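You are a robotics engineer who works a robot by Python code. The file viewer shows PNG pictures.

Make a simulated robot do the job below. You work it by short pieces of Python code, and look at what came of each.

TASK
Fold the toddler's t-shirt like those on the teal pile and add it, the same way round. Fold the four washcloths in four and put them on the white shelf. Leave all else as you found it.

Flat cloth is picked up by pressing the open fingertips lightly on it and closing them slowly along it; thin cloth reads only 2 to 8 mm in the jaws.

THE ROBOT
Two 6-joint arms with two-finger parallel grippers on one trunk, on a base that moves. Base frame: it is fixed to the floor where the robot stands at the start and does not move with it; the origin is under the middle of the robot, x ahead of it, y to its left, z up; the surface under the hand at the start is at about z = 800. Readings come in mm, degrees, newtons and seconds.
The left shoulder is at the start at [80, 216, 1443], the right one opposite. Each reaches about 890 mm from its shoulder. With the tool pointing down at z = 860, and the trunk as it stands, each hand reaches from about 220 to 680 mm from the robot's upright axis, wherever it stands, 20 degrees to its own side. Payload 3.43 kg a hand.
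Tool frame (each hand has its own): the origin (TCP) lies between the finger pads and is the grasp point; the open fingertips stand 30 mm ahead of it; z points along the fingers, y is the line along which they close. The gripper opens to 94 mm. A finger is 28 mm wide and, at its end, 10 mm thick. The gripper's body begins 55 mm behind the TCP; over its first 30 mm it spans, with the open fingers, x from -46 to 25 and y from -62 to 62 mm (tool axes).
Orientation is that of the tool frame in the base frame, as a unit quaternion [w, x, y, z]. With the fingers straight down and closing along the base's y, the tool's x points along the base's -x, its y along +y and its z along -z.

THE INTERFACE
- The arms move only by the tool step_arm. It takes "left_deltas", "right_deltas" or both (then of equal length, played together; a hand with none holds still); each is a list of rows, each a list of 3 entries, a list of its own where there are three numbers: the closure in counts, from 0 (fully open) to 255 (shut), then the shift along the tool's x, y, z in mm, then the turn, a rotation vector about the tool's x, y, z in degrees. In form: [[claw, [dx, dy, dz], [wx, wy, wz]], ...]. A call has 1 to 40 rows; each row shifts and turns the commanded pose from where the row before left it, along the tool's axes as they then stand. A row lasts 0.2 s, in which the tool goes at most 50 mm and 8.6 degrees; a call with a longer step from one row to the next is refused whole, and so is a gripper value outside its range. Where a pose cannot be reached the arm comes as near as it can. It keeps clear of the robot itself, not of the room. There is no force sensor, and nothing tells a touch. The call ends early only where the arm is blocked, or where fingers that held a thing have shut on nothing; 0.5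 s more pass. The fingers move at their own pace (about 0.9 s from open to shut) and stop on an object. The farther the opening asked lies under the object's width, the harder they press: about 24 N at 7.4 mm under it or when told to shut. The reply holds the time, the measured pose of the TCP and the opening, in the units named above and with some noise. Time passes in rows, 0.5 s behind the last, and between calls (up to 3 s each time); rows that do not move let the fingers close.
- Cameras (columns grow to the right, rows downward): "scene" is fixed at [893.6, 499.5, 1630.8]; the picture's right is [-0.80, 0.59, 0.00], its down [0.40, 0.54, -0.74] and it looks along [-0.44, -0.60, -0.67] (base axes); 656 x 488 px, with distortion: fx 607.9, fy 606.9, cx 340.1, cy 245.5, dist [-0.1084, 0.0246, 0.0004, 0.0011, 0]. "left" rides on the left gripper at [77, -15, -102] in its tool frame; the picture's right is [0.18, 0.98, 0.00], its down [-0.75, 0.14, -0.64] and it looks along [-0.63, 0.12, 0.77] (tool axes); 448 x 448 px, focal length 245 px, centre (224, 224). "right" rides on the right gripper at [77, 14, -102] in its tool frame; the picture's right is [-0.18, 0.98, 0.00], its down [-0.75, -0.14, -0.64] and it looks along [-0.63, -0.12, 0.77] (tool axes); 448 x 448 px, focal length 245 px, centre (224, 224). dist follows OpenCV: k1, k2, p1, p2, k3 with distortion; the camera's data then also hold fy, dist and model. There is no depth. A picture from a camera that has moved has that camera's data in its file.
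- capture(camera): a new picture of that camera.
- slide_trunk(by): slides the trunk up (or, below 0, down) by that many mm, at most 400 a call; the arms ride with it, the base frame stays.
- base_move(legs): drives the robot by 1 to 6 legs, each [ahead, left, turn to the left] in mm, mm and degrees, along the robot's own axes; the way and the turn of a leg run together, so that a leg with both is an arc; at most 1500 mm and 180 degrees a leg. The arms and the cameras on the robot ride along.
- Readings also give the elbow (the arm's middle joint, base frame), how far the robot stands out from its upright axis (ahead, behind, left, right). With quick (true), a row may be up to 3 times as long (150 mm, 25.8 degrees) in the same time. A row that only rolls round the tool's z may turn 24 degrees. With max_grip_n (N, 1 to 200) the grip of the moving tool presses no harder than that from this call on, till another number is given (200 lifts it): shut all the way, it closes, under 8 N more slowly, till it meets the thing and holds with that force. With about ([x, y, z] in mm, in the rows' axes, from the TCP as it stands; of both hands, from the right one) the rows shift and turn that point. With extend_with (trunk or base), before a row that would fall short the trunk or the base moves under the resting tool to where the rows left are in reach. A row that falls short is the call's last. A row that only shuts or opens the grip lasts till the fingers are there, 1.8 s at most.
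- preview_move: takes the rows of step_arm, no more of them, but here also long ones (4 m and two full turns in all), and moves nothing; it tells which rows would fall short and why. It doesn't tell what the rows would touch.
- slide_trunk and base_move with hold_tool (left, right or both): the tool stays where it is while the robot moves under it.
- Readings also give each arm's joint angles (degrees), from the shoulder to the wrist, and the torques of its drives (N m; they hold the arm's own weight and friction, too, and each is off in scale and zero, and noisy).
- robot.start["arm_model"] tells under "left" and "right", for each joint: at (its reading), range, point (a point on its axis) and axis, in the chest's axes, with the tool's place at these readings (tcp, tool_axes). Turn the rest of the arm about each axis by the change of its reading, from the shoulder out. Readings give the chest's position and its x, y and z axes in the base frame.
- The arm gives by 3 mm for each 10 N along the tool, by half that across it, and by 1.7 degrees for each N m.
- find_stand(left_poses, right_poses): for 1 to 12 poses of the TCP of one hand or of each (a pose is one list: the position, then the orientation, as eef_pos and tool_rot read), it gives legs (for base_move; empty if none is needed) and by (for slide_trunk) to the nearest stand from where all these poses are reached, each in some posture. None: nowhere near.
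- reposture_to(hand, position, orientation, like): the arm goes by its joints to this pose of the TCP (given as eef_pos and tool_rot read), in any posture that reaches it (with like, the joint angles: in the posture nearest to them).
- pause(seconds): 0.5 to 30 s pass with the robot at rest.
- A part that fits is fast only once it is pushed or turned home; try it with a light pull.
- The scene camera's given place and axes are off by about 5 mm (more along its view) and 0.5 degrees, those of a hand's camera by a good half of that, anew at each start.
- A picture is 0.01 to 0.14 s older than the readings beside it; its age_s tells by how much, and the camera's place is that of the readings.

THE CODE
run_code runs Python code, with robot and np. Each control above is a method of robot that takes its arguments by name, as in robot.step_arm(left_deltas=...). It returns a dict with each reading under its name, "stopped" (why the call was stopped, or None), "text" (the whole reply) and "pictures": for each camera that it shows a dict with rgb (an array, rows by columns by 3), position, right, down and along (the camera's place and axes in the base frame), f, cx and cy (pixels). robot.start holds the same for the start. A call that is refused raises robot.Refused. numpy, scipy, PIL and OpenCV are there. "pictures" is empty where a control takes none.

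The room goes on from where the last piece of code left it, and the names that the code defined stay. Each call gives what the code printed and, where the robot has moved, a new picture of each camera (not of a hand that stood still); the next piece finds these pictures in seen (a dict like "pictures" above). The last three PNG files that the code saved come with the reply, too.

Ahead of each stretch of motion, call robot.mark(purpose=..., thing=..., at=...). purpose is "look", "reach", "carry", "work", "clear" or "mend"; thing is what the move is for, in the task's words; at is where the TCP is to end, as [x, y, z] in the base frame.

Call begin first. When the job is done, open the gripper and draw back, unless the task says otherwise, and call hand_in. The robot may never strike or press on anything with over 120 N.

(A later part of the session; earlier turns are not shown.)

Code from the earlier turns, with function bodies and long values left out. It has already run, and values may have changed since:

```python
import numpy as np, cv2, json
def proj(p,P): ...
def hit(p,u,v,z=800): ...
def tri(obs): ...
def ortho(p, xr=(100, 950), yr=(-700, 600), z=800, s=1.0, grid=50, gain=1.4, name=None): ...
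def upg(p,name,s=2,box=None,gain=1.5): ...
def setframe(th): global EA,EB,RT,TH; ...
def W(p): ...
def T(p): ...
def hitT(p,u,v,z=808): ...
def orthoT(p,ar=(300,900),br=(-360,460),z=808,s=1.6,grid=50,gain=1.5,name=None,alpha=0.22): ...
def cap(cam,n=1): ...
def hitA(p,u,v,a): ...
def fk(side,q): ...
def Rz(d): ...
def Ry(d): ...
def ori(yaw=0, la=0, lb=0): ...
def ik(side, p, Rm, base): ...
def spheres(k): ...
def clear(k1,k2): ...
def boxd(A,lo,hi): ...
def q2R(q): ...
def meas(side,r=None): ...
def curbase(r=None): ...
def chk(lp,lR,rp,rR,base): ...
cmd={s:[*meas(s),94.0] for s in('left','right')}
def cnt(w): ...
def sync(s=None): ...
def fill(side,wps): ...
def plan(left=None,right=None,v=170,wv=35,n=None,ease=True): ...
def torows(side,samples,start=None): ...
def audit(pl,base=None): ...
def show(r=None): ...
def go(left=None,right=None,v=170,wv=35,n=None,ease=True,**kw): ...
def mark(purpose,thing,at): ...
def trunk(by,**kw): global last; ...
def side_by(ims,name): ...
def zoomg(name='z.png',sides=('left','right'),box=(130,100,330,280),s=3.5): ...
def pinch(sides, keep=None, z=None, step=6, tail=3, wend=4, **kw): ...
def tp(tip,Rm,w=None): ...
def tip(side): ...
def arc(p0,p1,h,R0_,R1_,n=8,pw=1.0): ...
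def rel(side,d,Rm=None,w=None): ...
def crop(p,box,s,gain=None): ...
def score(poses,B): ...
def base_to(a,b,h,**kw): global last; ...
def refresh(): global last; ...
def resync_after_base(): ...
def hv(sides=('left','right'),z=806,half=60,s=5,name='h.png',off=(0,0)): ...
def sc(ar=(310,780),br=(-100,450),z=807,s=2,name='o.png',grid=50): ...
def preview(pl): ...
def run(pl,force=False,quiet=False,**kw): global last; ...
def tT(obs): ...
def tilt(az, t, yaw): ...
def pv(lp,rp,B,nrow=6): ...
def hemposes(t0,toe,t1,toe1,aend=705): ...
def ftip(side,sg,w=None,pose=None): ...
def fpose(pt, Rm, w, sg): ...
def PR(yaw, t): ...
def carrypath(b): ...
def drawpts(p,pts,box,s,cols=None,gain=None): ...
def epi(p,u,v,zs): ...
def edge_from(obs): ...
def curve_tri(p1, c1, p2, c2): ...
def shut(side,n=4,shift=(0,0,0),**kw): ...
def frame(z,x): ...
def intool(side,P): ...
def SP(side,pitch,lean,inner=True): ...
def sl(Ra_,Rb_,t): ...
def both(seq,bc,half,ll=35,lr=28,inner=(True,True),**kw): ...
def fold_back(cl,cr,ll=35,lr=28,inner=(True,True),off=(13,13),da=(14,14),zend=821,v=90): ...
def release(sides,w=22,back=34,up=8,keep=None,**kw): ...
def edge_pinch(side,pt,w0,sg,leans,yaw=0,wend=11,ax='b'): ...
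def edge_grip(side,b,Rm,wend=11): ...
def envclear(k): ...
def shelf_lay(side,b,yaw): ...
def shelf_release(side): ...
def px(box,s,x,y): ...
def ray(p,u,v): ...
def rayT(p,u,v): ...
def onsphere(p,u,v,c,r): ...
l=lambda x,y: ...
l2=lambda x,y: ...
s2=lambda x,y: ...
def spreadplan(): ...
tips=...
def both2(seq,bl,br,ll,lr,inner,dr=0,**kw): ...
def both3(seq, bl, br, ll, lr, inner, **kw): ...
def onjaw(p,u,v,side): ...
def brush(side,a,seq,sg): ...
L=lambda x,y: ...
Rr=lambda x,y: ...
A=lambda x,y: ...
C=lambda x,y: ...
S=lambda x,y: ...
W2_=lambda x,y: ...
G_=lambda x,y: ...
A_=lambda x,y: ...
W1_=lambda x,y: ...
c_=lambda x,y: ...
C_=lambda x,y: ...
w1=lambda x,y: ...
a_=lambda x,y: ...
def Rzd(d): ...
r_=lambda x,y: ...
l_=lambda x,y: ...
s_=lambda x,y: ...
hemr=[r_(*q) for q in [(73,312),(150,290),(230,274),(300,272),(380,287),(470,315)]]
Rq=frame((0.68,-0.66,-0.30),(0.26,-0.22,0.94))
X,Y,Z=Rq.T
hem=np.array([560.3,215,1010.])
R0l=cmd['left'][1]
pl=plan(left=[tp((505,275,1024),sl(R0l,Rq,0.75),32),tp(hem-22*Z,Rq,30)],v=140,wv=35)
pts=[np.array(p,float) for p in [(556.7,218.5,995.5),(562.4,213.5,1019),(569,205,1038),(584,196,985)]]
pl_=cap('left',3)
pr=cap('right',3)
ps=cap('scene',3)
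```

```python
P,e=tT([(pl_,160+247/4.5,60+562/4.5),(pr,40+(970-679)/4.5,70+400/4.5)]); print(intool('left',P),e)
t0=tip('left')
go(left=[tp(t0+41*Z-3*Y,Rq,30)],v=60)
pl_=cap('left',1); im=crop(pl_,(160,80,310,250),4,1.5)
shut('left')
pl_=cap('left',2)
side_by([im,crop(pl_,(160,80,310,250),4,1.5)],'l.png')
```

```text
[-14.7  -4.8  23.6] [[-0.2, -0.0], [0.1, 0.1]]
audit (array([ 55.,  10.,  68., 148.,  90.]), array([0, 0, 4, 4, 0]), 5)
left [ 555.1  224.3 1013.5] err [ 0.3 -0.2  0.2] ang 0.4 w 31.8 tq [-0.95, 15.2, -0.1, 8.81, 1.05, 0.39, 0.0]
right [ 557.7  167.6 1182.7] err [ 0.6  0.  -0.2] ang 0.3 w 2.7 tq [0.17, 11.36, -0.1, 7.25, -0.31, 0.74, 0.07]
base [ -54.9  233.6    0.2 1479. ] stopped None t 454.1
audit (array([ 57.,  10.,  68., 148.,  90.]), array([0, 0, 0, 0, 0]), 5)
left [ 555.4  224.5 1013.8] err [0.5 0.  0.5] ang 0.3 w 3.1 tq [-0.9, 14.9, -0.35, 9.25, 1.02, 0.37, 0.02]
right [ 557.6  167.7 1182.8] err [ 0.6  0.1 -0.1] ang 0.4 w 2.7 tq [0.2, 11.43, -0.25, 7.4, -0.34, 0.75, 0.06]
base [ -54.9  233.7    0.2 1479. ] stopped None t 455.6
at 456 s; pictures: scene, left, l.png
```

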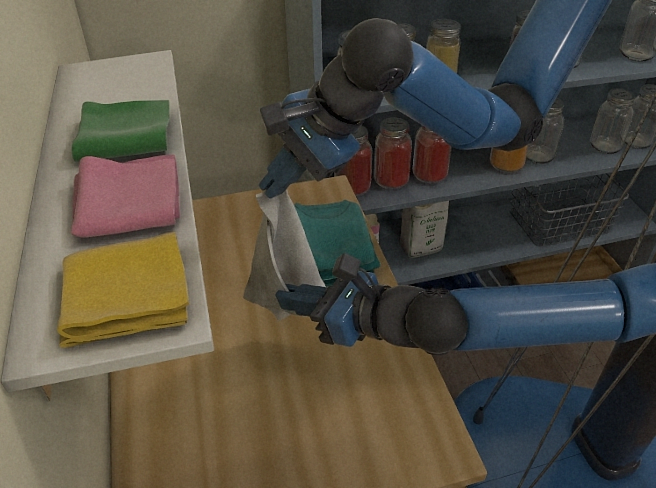

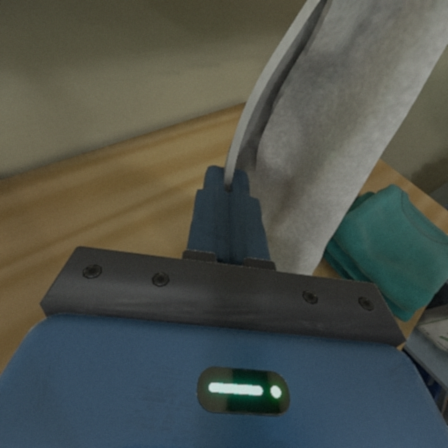

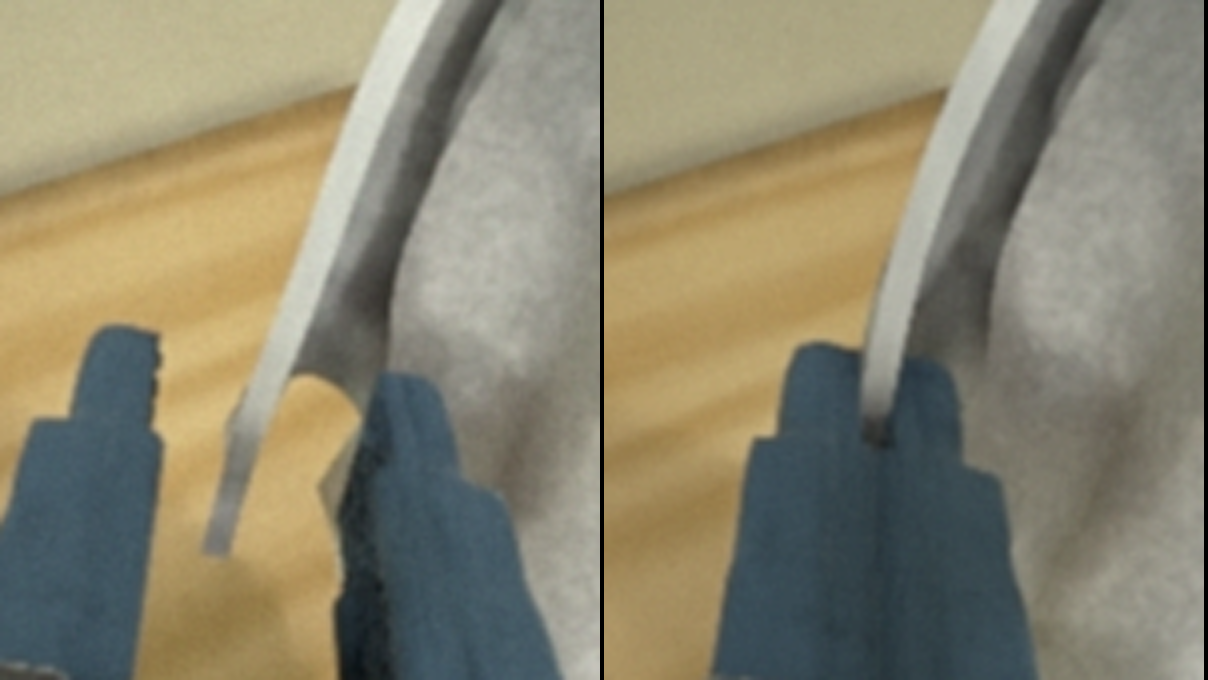

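```python
RLs=SP('left',-30,12,True); RRs=SP('right',-30,2,False)
Rl0=cmd['left'][1]
lw=[tp((545,248,1025),sl(Rl0,RLs,0.2),0),tp((495,292,1050),sl(Rl0,RLs,0.48),0),tp((430,322,1066),sl(Rl0,RLs,0.76),0),tp((358,338,1072),RLs,0)]
rw=[tp((545,152,1150),tilt(170,33,-86),0),tp((495,146,1132),tilt(185,32,-28),0),tp((430,142,1104),tilt(186,31,31),0),tp((358,140,1072),RRs,0)]
pl=plan(left=lw,right=rw,v=130,wv=41)
print([round(float(np.linalg.norm(tips(a)-tips(b)))) for a,b in zip(pl['left'],pl['right'])])
mark('work','white washcloth',lw[-1][0])
run(pl)
```

```text
[160, 159, 159, 158, 158, 157, 157, 158, 159, 160, 161, 163, 165, 166, 168, 171, 173, 175, 178, 180, 182, 184, 186, 189, 191, 193, 195, 196, 198, 198]
audit (array([  8.,   9.,  57., 148.,  91.]), array([29, 29,  9,  0,  0]), 30)
left [ 343.5  344.2 1097.2] err [ 0.2 -0.1 -0.2] ang 0.2 w 2.9 tq [-0.26, 4.49, -0.51, 7.26, 0.28, 0.38, -0.04]
right [ 343.   138.8 1098.1] err [-0.  -0.1  0.1] ang 0.3 w 2.7 tq [0.52, 3.6, -0.24, 7.79, -0.14, 0.63, -0.02]
base [ -55.4  233.6    0.2 1479.1] stopped None t 462.0
at 462 s; pictures: scene, right, left
```

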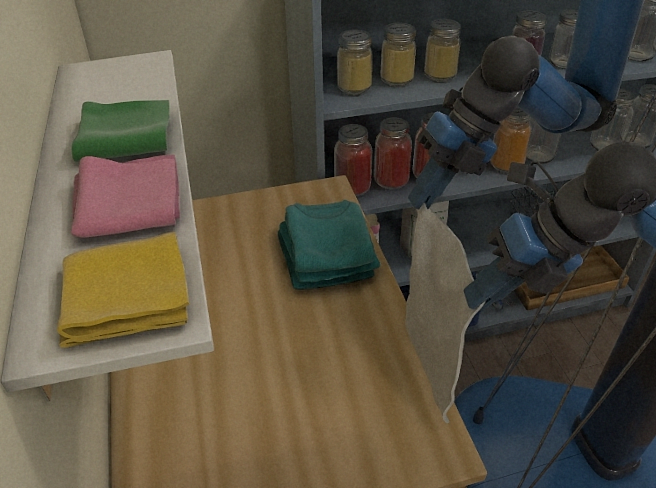

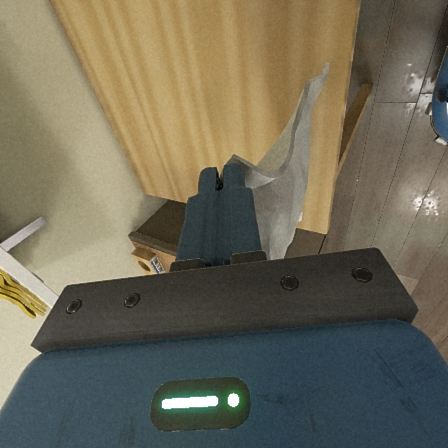

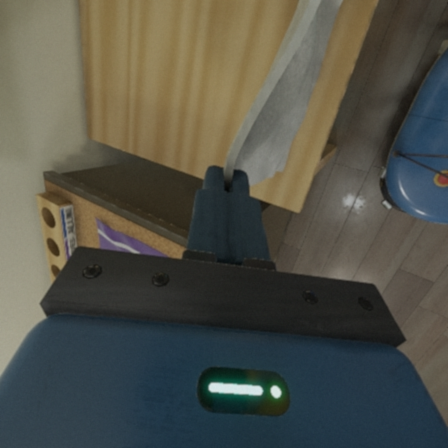

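```python
pl_=cap('left',3); ps=cap('scene',4); pr=cap('right',3)
side_by([crop(ps,(380,175,520,435),4,1.6)],'s.png')
side_by([crop(pl_,(190,0,390,240),3.2,1.5),crop(pr,(180,20,360,270),3.1,1.2)],'l.png')
```

```text
at 464 s; pictures: s.png, l.png
```

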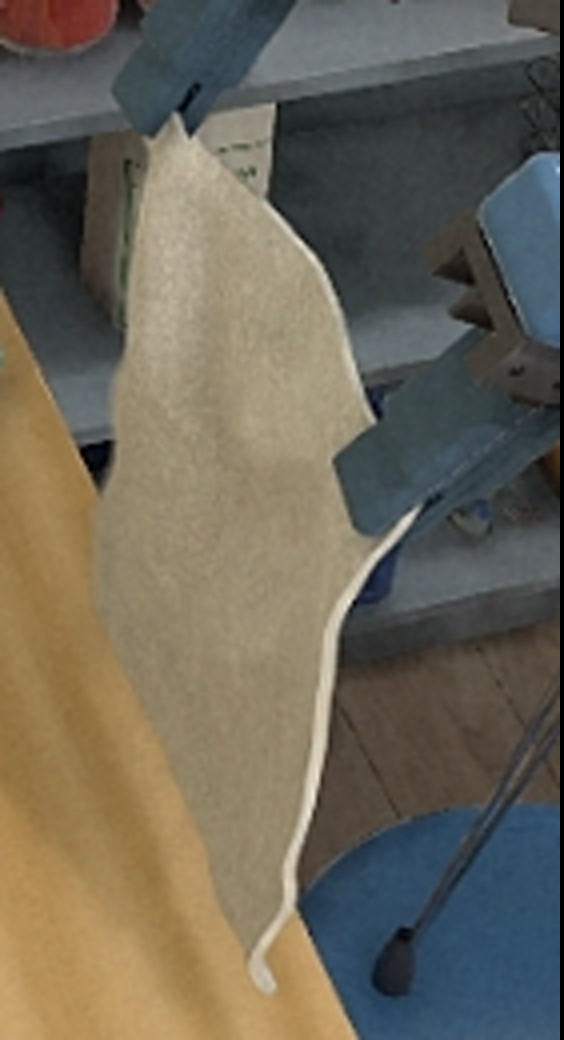

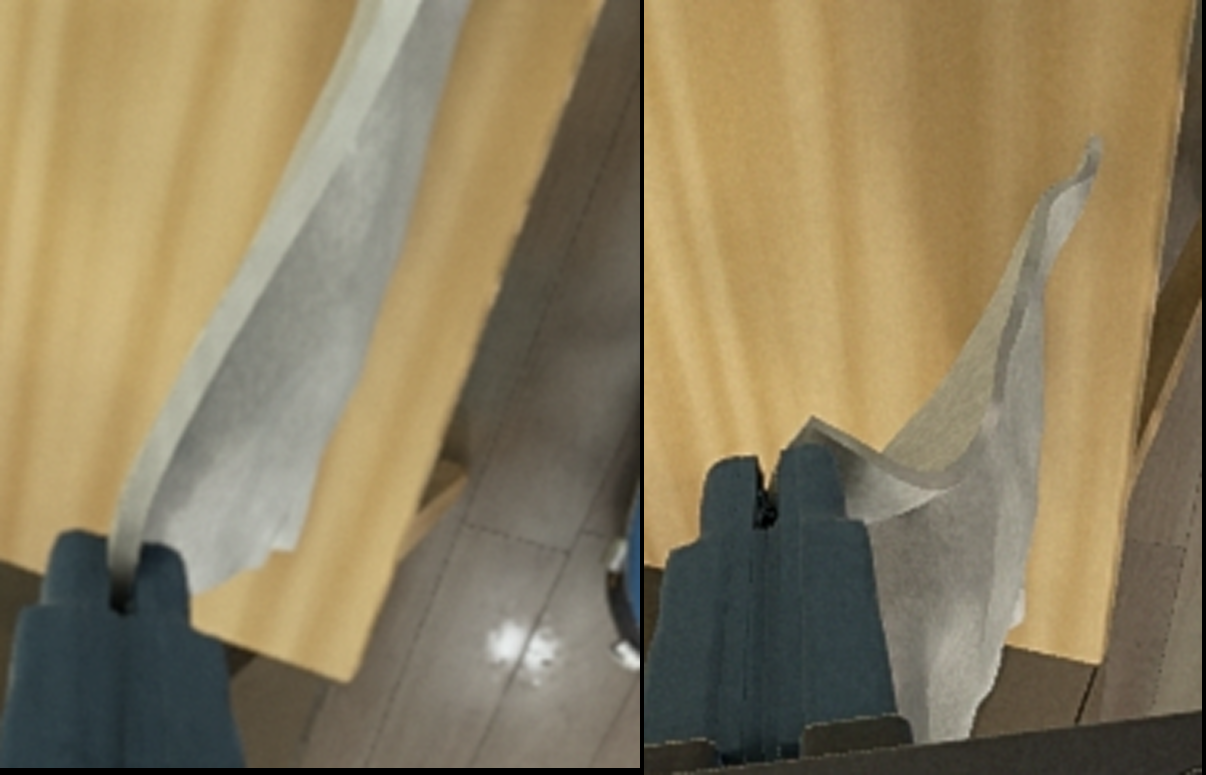

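```python
s_=lambda x,y:(380+x/4,175+y/4); l_=lambda x,y:(190+x/3.2,y/3.2); r_=lambda x,y:(180+(x-644)/3.1,20+y/3.1)
print('BL',*tT([(ps,*s_(270,990)),(pl_,*l_(293,548)),(pr,*r_(1022,622))]))
hp=[]
for P,e in curve_tri(pl_,[l_(132,500),l_(165,420),l_(240,290),l_(320,150),l_(385,10)],ps,[s_(*q) for q in [(400,470),(375,420),(345,340),(322,268),(270,205),(200,150),(178,115)]]): print(np.round(P,1),round(e,1)); hp.append(P)
print('TL',intool('left',onjaw(ps,*s_(418,510),'left')))
P=onjaw(ps,*s_(178,115),'right'); print('hem at right finger',P,intool('right',P))
for P,e in curve_tri(pr,[r_(1095,140)],ps,[s_(*q) for q in [(135,250),(115,420),(95,530),(105,620),(160,740)]]): print('BR',np.round(P,1),round(e,1))
o,d=rayT(pr,*r_(815,420))
for dist in (145,150,155,160,165): print(intool('right',o+dist*d))
side_by([crop(ps,(400,185,470,260),12,1.6)],'s.png')
```

```text
BL [372.9 367.4 850.2] [[0.2, 0.8], [0.6, -1.4], [-0.3, 0.8]]
[ 348.3  315.3 1091.8] 0.1
[ 346.   302.9 1091.2] 0.1
[ 340.9  284.7 1085.9] 0.1
[ 336.1  267.  1081.4] 0.1
[ 332.7  252.2 1080.3] 0.3
TL [ -9.5  -0.  -20. ]
hem at right finger [ 349.56427631  147.91050809 1086.61110203] [ -8.5  -0.  -16.6]
BR [356.  131.5 833.7] 0.0
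[18.   8.5  0.4]
[16.   8.3  5. ]
[13.9  8.2  9.5]
[11.8  8.  14.1]
[ 9.8  7.8 18.6]
at 464 s; pictures: s.png
```

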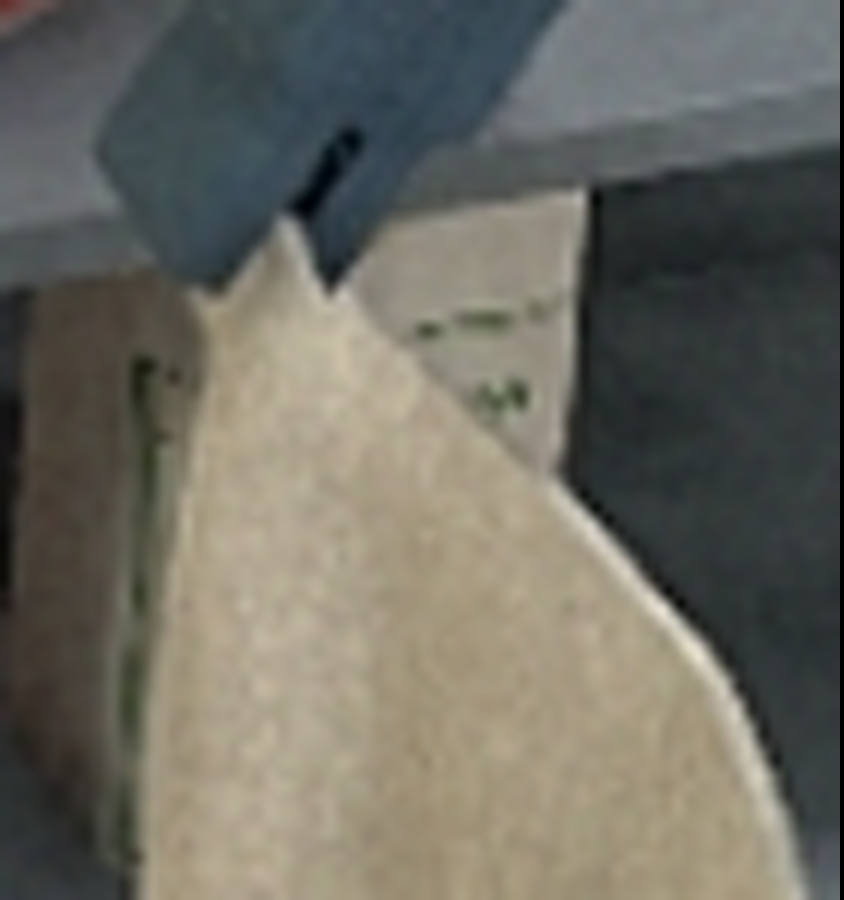

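```python
seq=[(318,1058,-24),(304,1032,-21),(309,1003,-20),(352,960,-19),(460,903,-15),(530,888,-12),(584,882,-10)]
pl=both3(seq,[340,341,341,341,341,341,341],[138.5,138,138,138,138,138,138],[13,14,14,14,14,14,14],[-1,-4,-6,-7,-7,-7,-7],(True,False),v=120)
mark('work','white washcloth',tp((584,341,882),SP('left',-10,14))[0])
run(pl)
pl_=cap('left',2); ps=cap('scene',3); pr=cap('right',2)
side_by([crop(pl_,(224,0,448,280),3,1.4),crop(pr,(200,40,448,320),3,1.2)],'l.png')
side_by([crop(ps,(270,300,470,470),4.5,1.5)],'s.png')
```

```text
audit (array([ 6.,  8., 74., 96., 96.]), array([ 1,  1,  8, 18, 18]), 19)
left [578.9 348.3 911.3] err [-0.   0.1  0.6] ang 0.3 w 2.9 tq [-0.04, 20.93, -0.18, 7.98, 0.4, 0.2, 0.04]
right [579.6 141.3 911.2] err [ 0.8 -0.3 -0.1] ang 0.2 w 2.7 tq [0.5, 12.53, -0.09, 7.53, -0.11, 0.17, -0.05]
base [ -54.9  233.8    0.2 1479.1] stopped None t 468.2
at 469 s; pictures: scene, right, left, l.png, s.png
```

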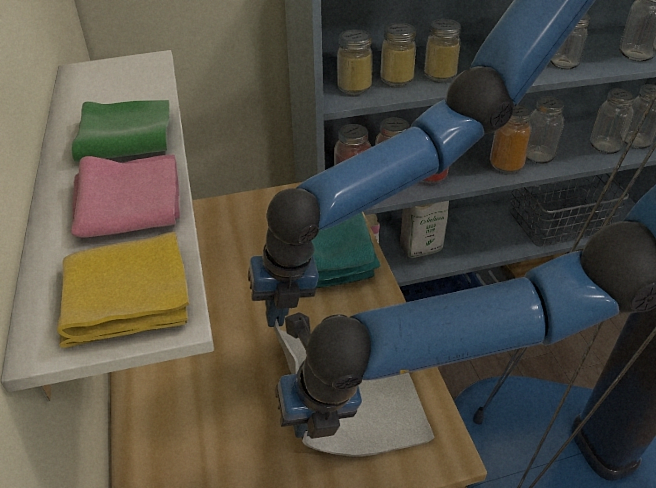

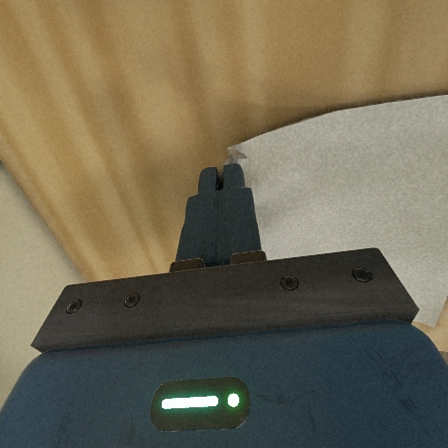

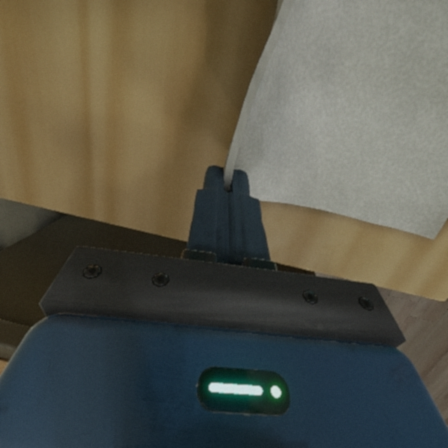

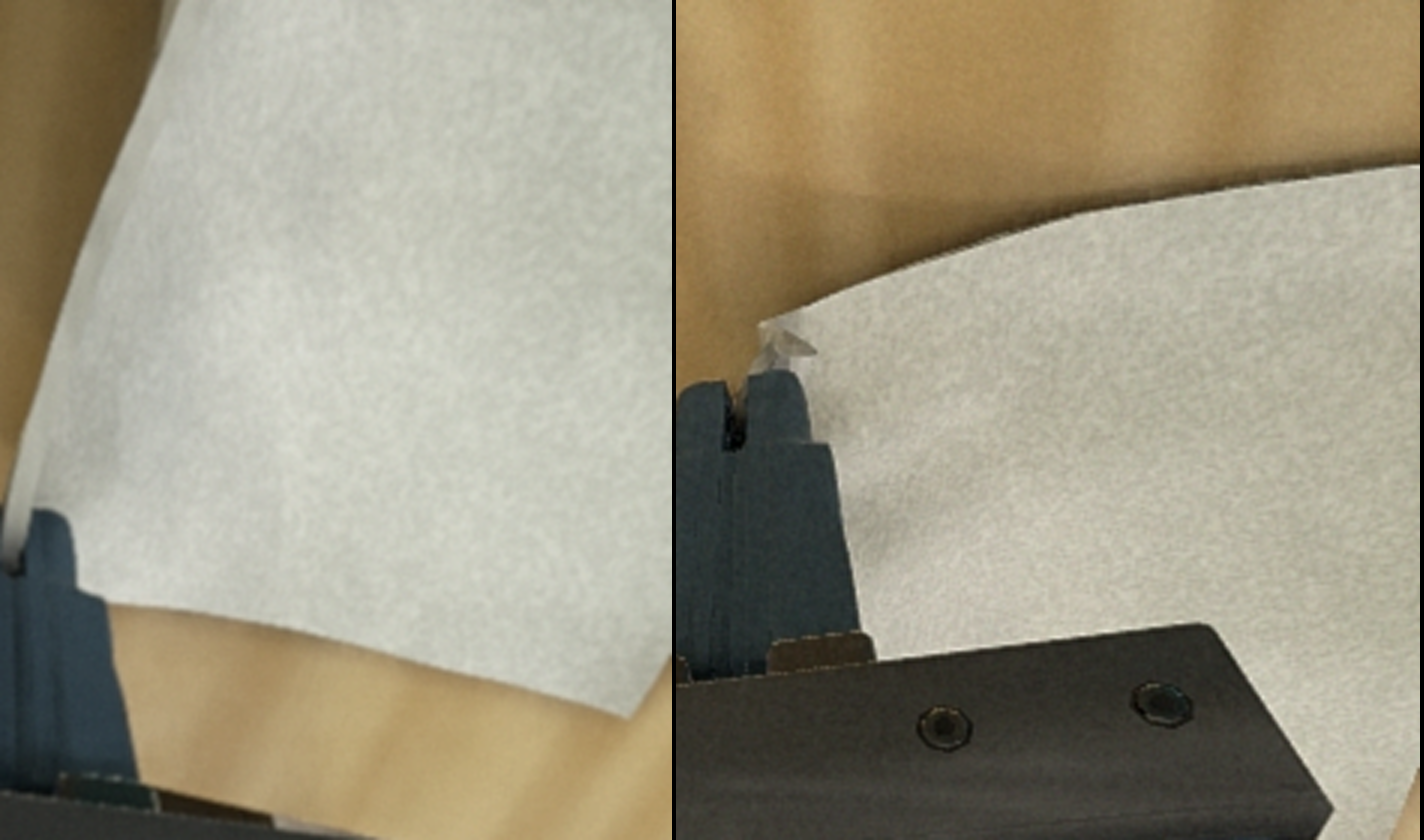

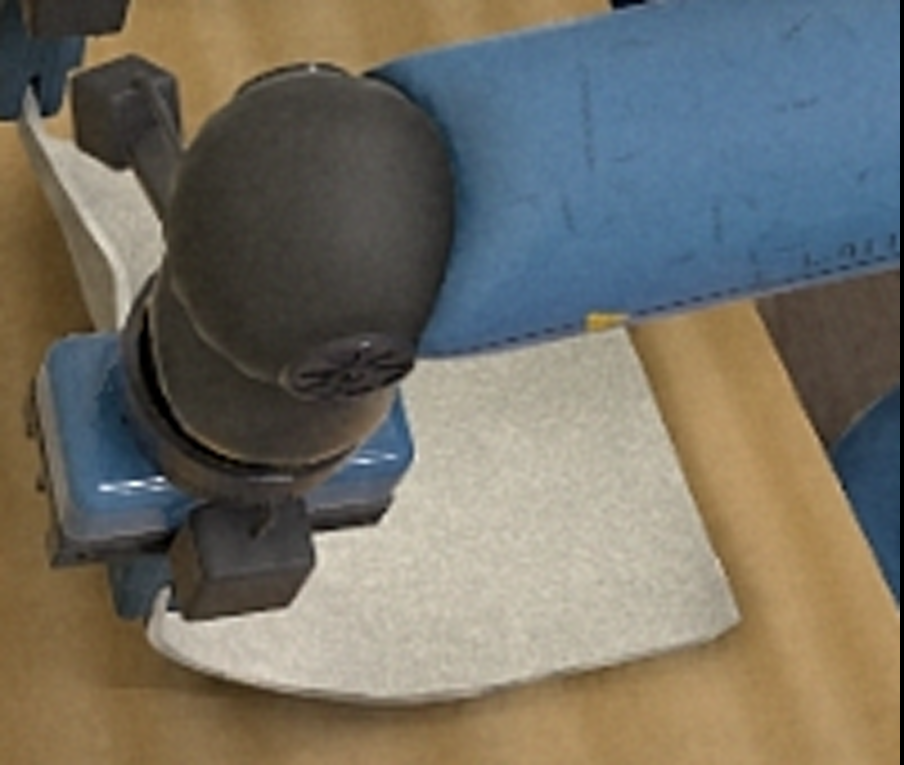

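```python
l_=lambda x,y:(224+x/3,y/3); r_=lambda x,y:(200+(x-676)/3,40+y/3); s_=lambda x,y:(270+x/4.5,300+y/4.5)
print('BL',*tT([(pl_,*l_(628,717)),(ps,*s_(740,620))]),hitT(pl_,*l_(670,660),804),hitT(pl_,*l_(400,655),803.5))
print('scene',hitT(ps,*s_(716,560),803.5),hitT(ps,*s_(626,328),803.5))
print('right side',hitT(pr,*r_(1418,165),803.5),hitT(pr,*r_(1100,212),803.5),'edge',hitT(pr,*r_(1418,775),803.5))
o,d=rayT(pr,*r_(762,323))
for dist in (150,160,170,180): print(intool('right',o+dist*d))
```

```text
BL [392.6 368.3 813.2] [[6.5, 0.1], [-1.8, 2.3]] [388.59761962 352.47666615 804.        ] [461.83795723 368.92727734 803.5       ]
scene [384.98322324 336.17306543 803.5       ] [381.82107787 235.30516153 803.5       ]
right side [439.34663704 121.72307765 803.5       ] [506.05475481 121.27518818 803.5       ] edge [387.71285653 329.03129633 803.5       ]
[20.6  5.1  6.4]
[16.8  4.5 15.7]
[13.   4.  24.9]
[ 9.2  3.5 34.1]
at 469 s; pictures: none, as the robot has not moved
```

```python
seq=[(550,894,-13,-2),(500,896,-22,-4),(455,877,-35,-8),(423,844,-46,-11),(409,820,-52,-13)]
pl=both3(seq,[343,346,348,349,349],[138.5,140,141.5,142,142],14,[-7,-6,-5,-4,-4],(True,False),v=110)
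mark('work','white washcloth',tp((409,349,820),SP('left',-52,14))[0])
run(pl)
pl_=cap('left',2); ps=cap('scene',3); pr=cap('right',2)
side_by([crop(pl_,(100,0,350,250),3,1.4),crop(pr,(100,0,350,250),3,1.2)],'l.png')
side_by([crop(ps,(290,280,470,470),5,1.5)],'s.png')
```

```text
audit (array([25., 20., 74., 23., 34.]), array([ 0,  0,  0, 11, 11]), 12)
left [386.2 356.  838. ] err [ 0.2 -0.3  0.1] ang 0.4 w 2.9 tq [-0.12, 4.78, -0.66, 8.01, -0.01, 0.56, 0.04]
right [372.3 144.7 837.9] err [-0.2  0.6 -0.5] ang 0.3 w 2.7 tq [0.05, 2.47, -0.3, 7.77, -0.42, 0.13, -0.02]
base [ -55.1  233.7    0.2 1479.2] stopped None t 471.5
at 471 s; pictures: scene, right, left, l.png, s.png
```

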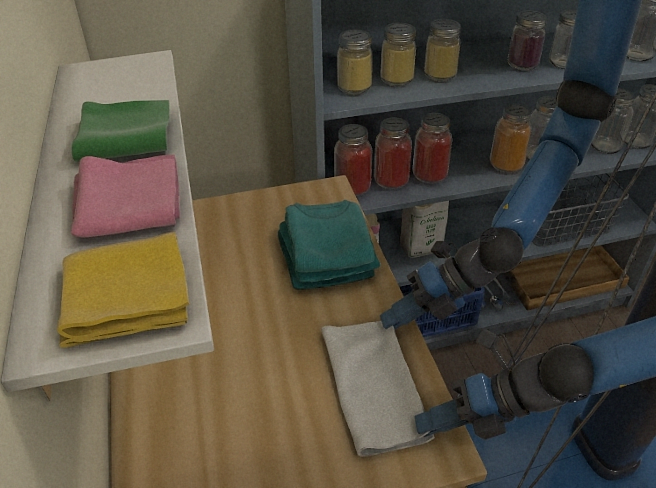

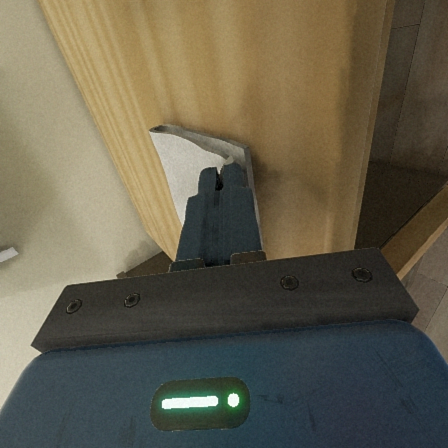

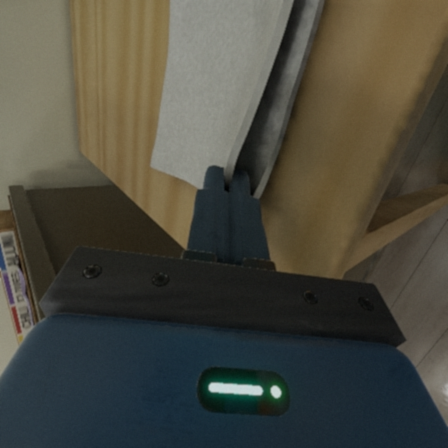

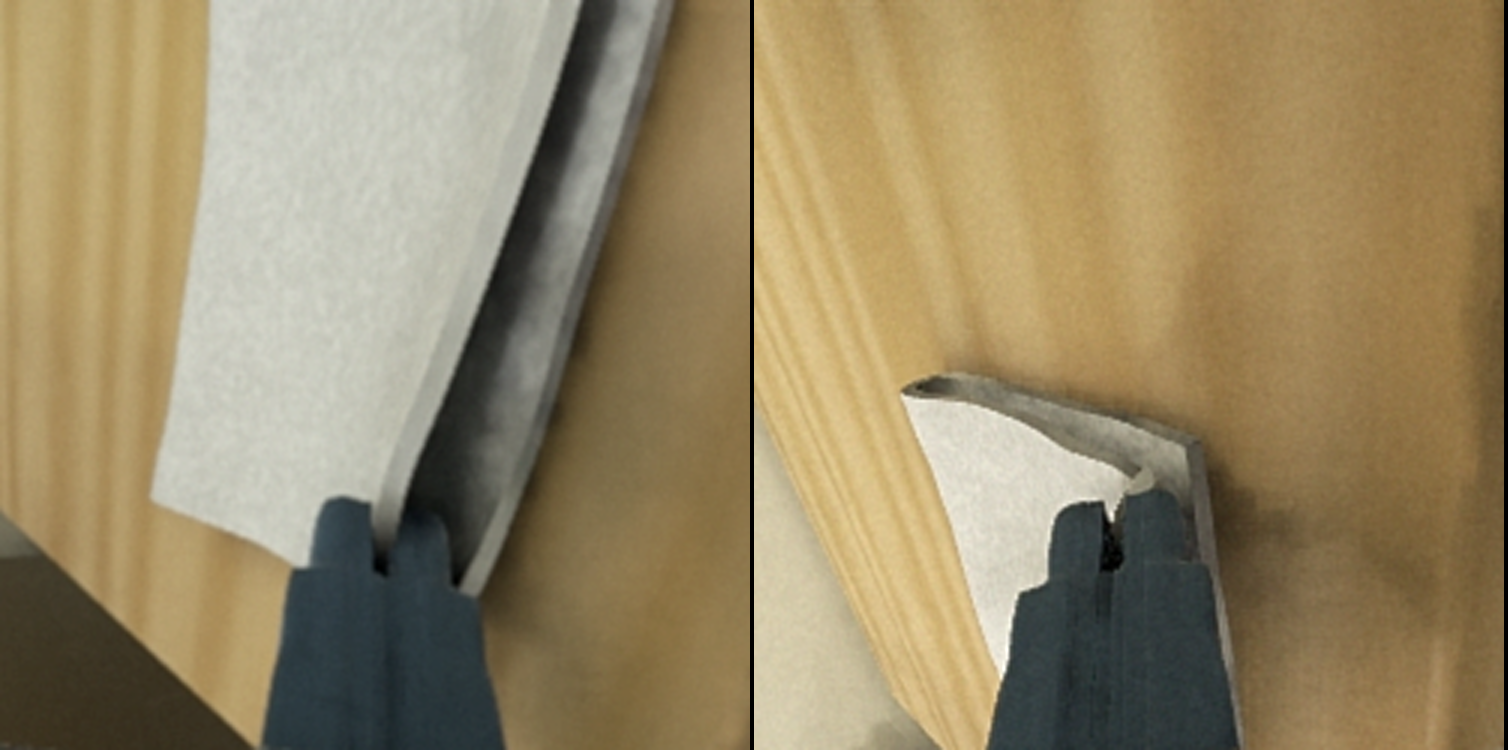

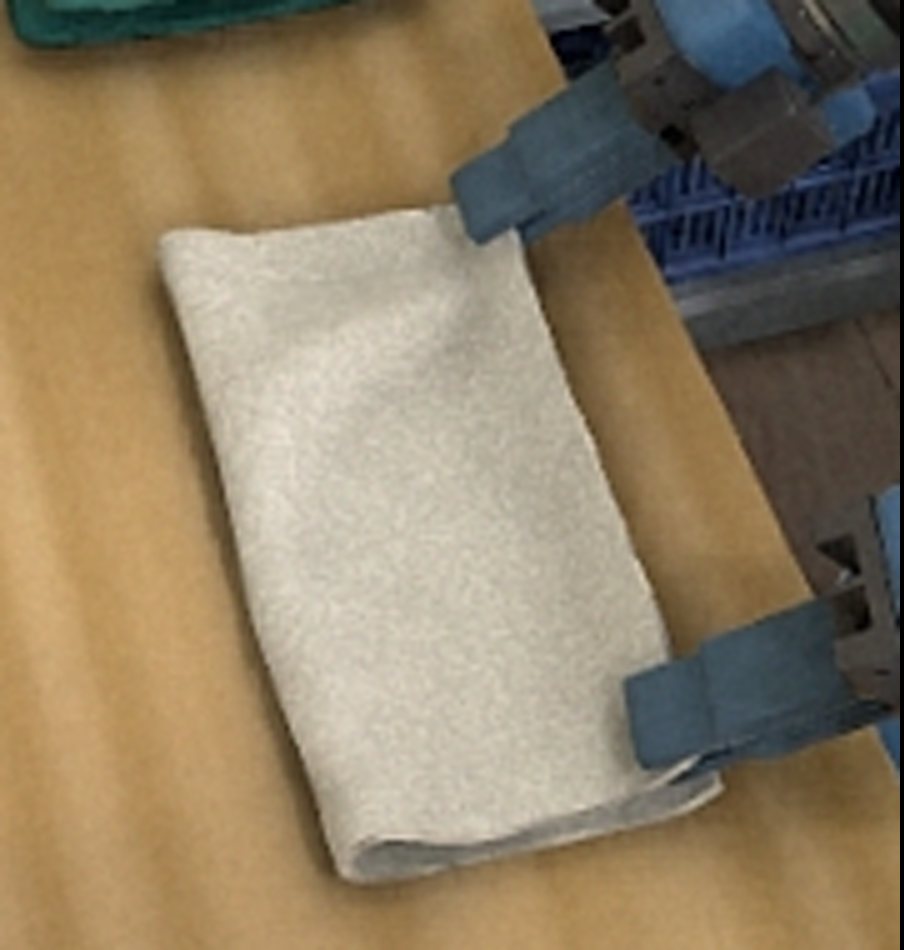

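```python
mark('clear','white washcloth',cmd['left'][0]+np.array([-28,0,24]))
release(('left','right'))
pl_=cap('left',2); ps=cap('scene',3); pr=cap('right',2)
side_by([crop(pl_,(100,0,350,250),3,1.4),crop(pr,(120,70,310,240),4.4,1.2)],'l.png')
side_by([crop(ps,(290,280,470,470),5,1.5)],'s.png')
```

```text
audit (array([44., 48., 86., 26., 36.]), array([5, 5, 0, 0, 0]), 6)
left [360.  365.4 860.9] err [-0.3 -0.8  0.1] ang 0.4 w 22.0 tq [-0.38, 2.75, -0.33, 7.8, 0.21, 0.63, 0.0]
right [345.7 146.8 861.2] err [ 0.4 -0.3 -0.4] ang 0.2 w 21.6 tq [0.61, 2.22, -0.26, 7.27, -0.5, 0.36, 0.03]
base [ -55.2  233.7    0.2 1479.1] stopped None t 473.2
at 473 s; pictures: scene, right, left, l.png, s.png
```

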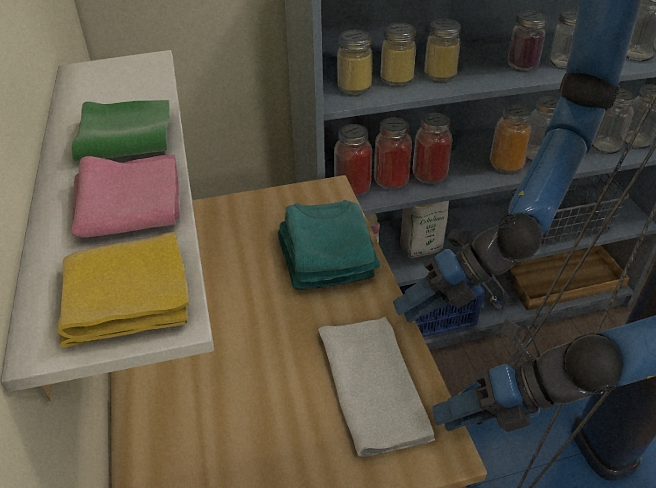

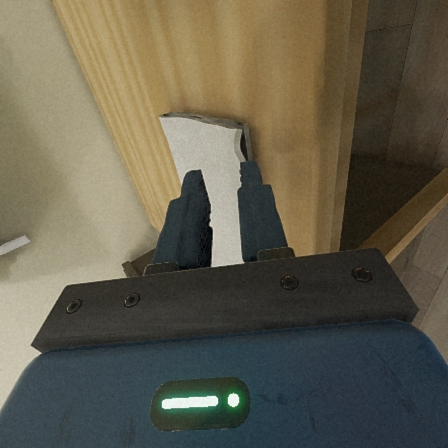

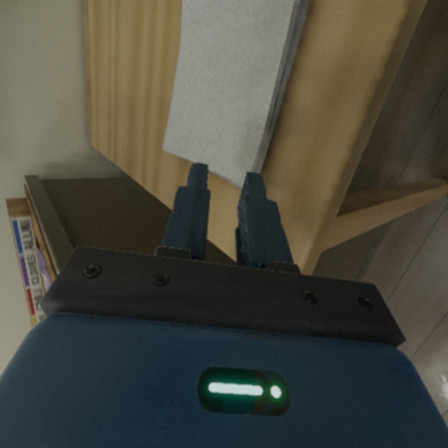

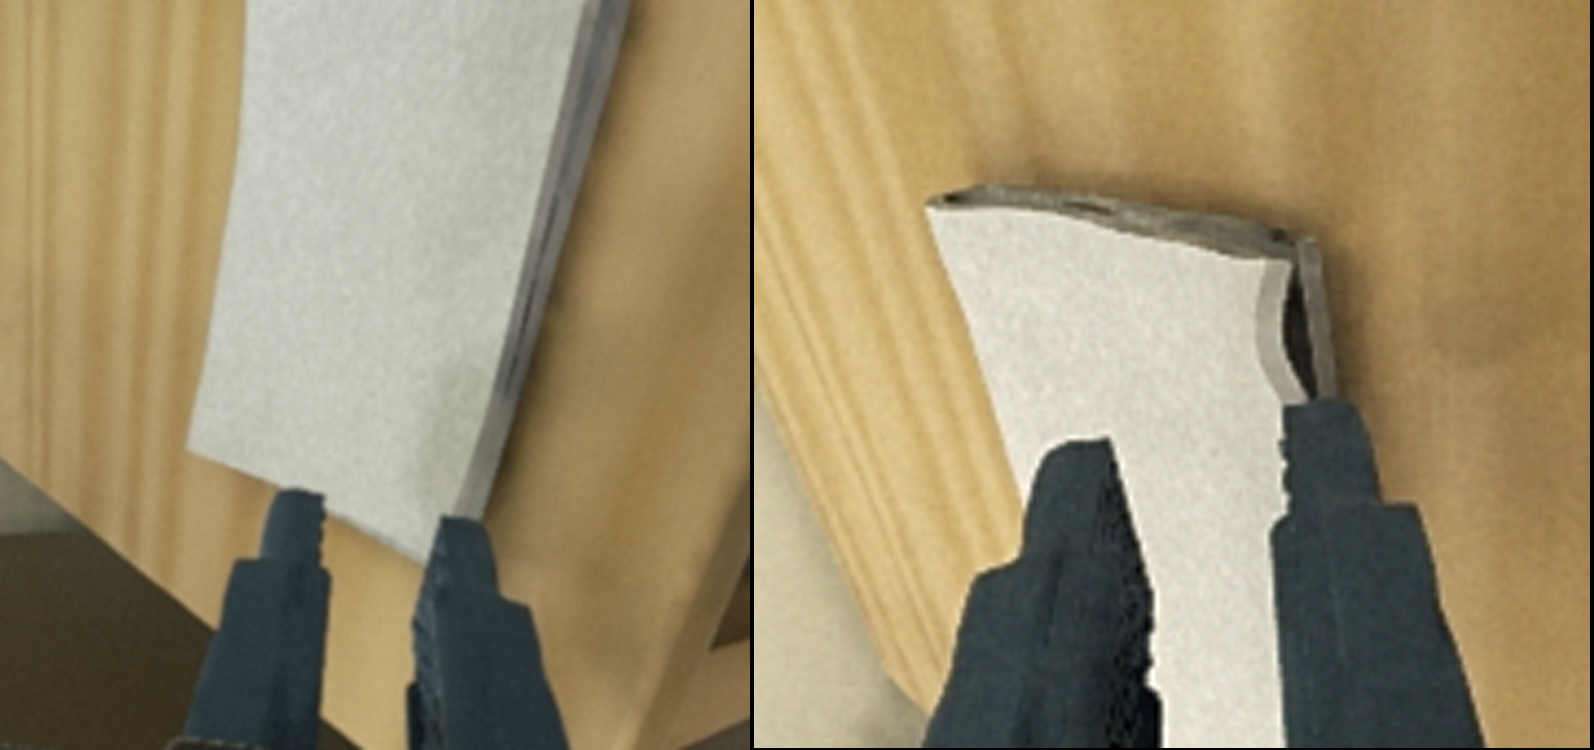

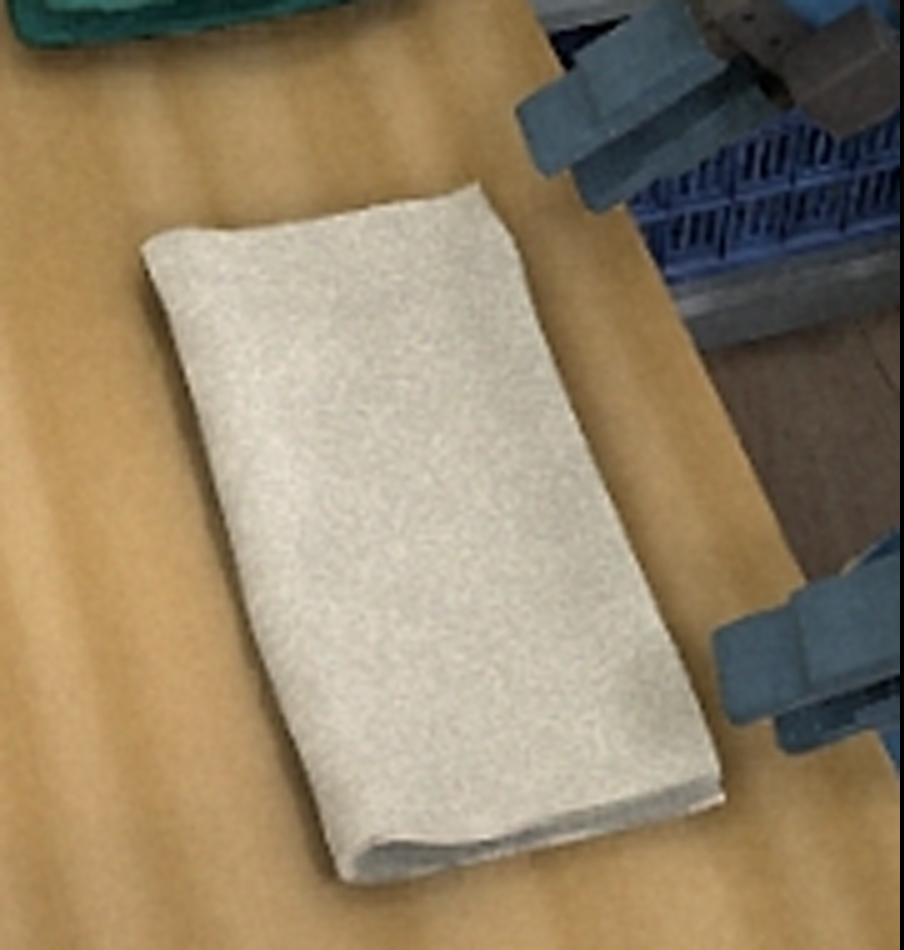

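```python
show()
```

```text
left [360.  365.4 860.9] err [-0.3 -0.8  0.1] ang 0.4 w 22.0 tq [-0.38, 2.75, -0.33, 7.8, 0.21, 0.63, 0.0]
right [345.7 146.8 861.2] err [ 0.4 -0.3 -0.4] ang 0.2 w 21.6 tq [0.61, 2.22, -0.26, 7.27, -0.5, 0.36, 0.03]
base [ -55.2  233.7    0.2 1479.1] stopped None t 473.2
at 473 s; pictures: none, as the robot has not moved
```

```python
Rr0=cmd['right'][1]; Rl0=cmd['left'][1]; RP=ori(0,0,7.5); RLp=ori(10,-16,5); up=np.array([0,0,85.])
pre=fpose(np.array((449,336,828.))+up,RP,33,-1)
lw=[tp((355,428,905),sl(Rl0,RLp,0.5),24),tp(np.array((338,512,868.))+up,RLp,30)]
rw=[tp((395,215,900),sl(Rr0,RP,0.5),28),pre]
mark('reach','left end of the white washcloth',pre[0]-up)
run(plan(left=lw,right=rw,v=190,wv=42)); trunk(-85)
pr=cap('right',3)
side_by([crop(pr,(0,0,448,448),2),crop(pr,(190,50,300,260),4)],'a.png')
```

```text
audit (array([21., 16., 67., 61., 73.]), array([13, 13, 13,  0,  0]), 14)
left [329.2 513.9 982.3] err [-0.6 -0.6  0.6] ang 0.4 w 30.0 tq [-1.22, 5.91, -0.34, 8.23, 0.25, 0.07, 0.02]
right [448.9 356.1 940.7] err [-0.1 -0.2  0.1] ang 0.2 w 31.6 tq [0.12, 13.34, -0.18, 7.41, -0.06, -0.04, -0.03]
base [ -55.5  233.4    0.2 1479.2] stopped None t 476.5
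left [329.3 514.2 897.3] err [-0.5 -0.4  0.5] ang 0.4 w 30.0 tq [-0.28, 5.1, -0.92, 7.52, 0.29, 0.17, 0.02]
right [449.6 356.6 855.8] err [0.6 0.4 0.1] ang 0.2 w 31.6 tq [0.01, 13.3, -0.08, 7.24, -0.05, -0.05, 0.04]
base [ -55.2  233.8    0.2 1394.3] stopped None t 478.1
at 478 s; pictures: scene, right, left, a.png
```

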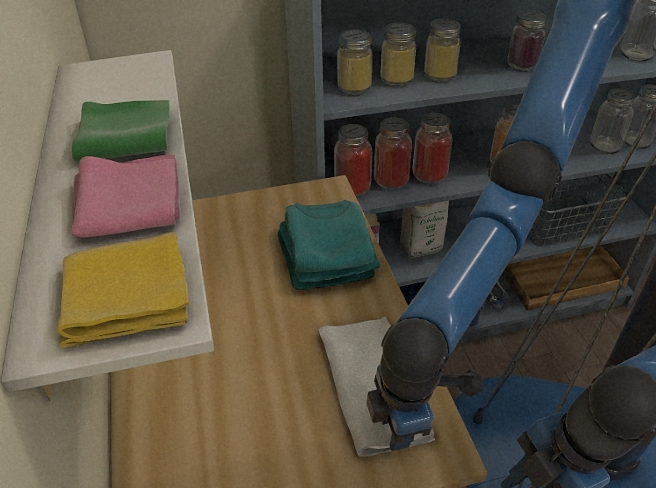

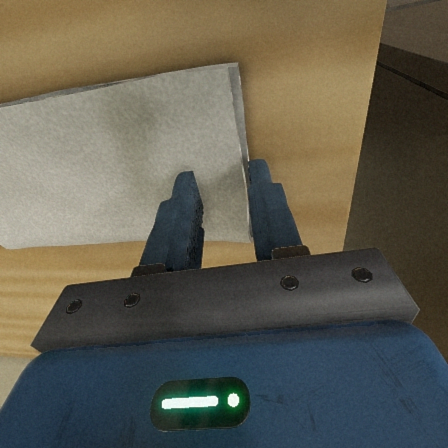

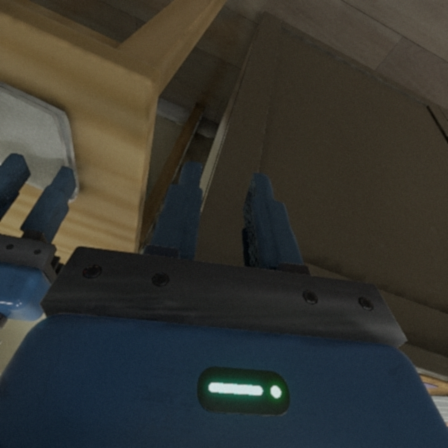

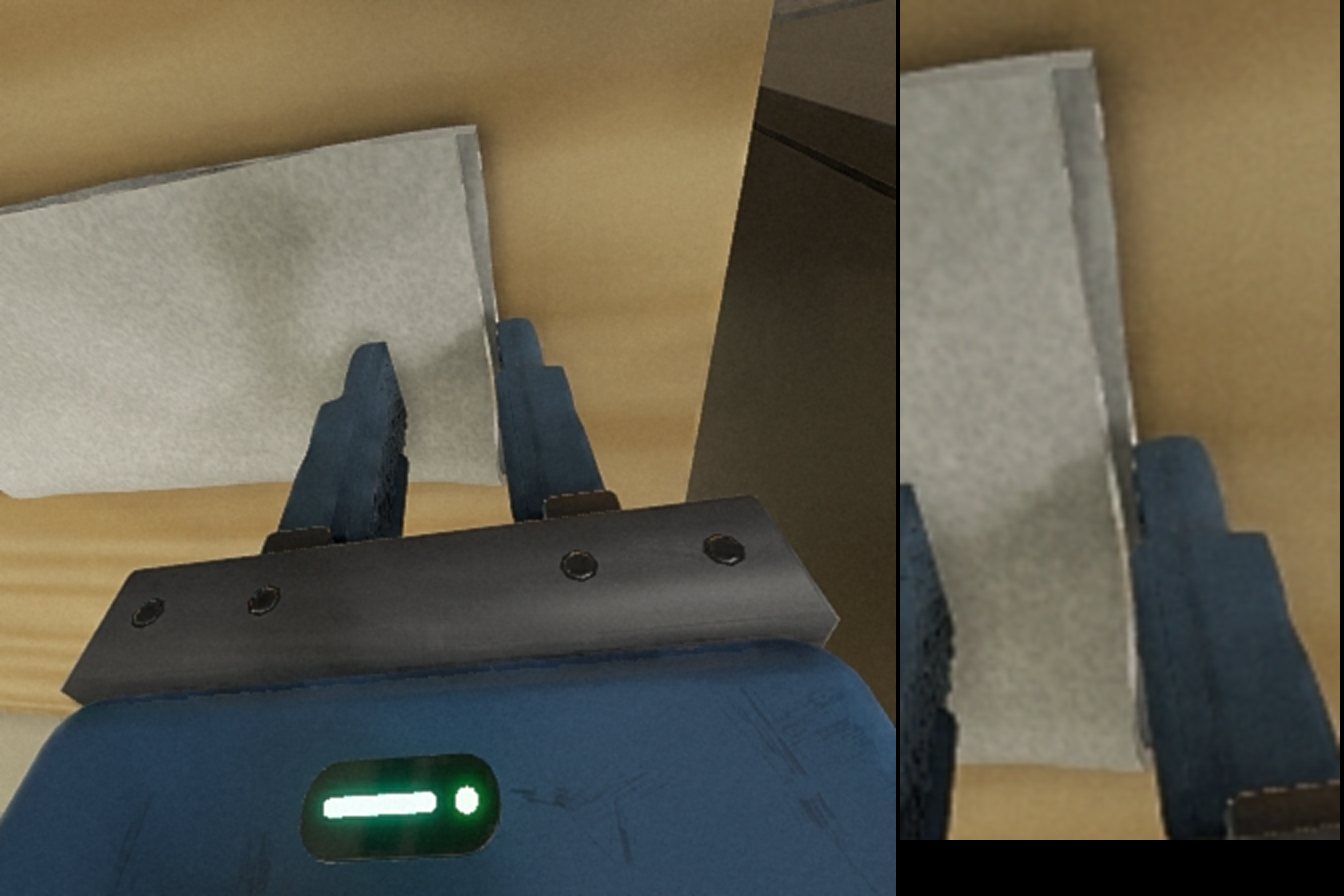

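```python
for u,v,z in [(238,63,802),(228.5,67,806),(243,110,802),(247.5,150,802),(249,170,802),(250,200,804),(253,242,804),(210,241,804),(5,248,804),(0,105,803)]:
    print(u,v,hitT(pr,u,v,z).round(1))
print(tip('right'))
```

```text
238 63 [391.8 368.  802. ]
228.5 67 [392.2 363.3 806. ]
243 110 [415.5 367.5 802. ]
247.5 150 [440.5 367.  802. ]
249 170 [455.1 366.2 802. ]
250 200 [479.1 364.2 804. ]
253 242 [523.6 361.6 804. ]
210 241 [520.1 323.6 804. ]
5 248 [516.6  93.2 804. ]
0 105 [388.3 210.6 803. ]
[449.         352.35884021 825.94631783]
at 478 s; pictures: none, as the robot has not moved
```

```python
ps=cap('scene',3)
side_by([crop(ps,(300,300,460,470),6)],'a.png')
for z in (802,808,812):
    print(z,hitT(pr,5,248,z).round(1),hitT(ps,319,328,z).round(1),hitT(ps,386,318,z).round(1),hitT(ps,359,457,z).round(1),hitT(ps,435,441,z).round(1))
```

```text
802 [518.5  89.3 802. ] [502.9 100.2 802. ] [380.5 108.7 802. ] [505.  359.9 802. ] [386.2 364.9 802. ]
808 [512.8 100.8 808. ] [504.  105.2 808. ] [382.5 113.6 808. ] [506. 363. 808.] [388.1 367.9 808. ]
812 [509.  108.5 812. ] [504.7 108.5 812. ] [383.8 116.9 812. ] [506.7 365.1 812. ] [389.4 370.  812. ]
at 478 s; pictures: a.png
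```

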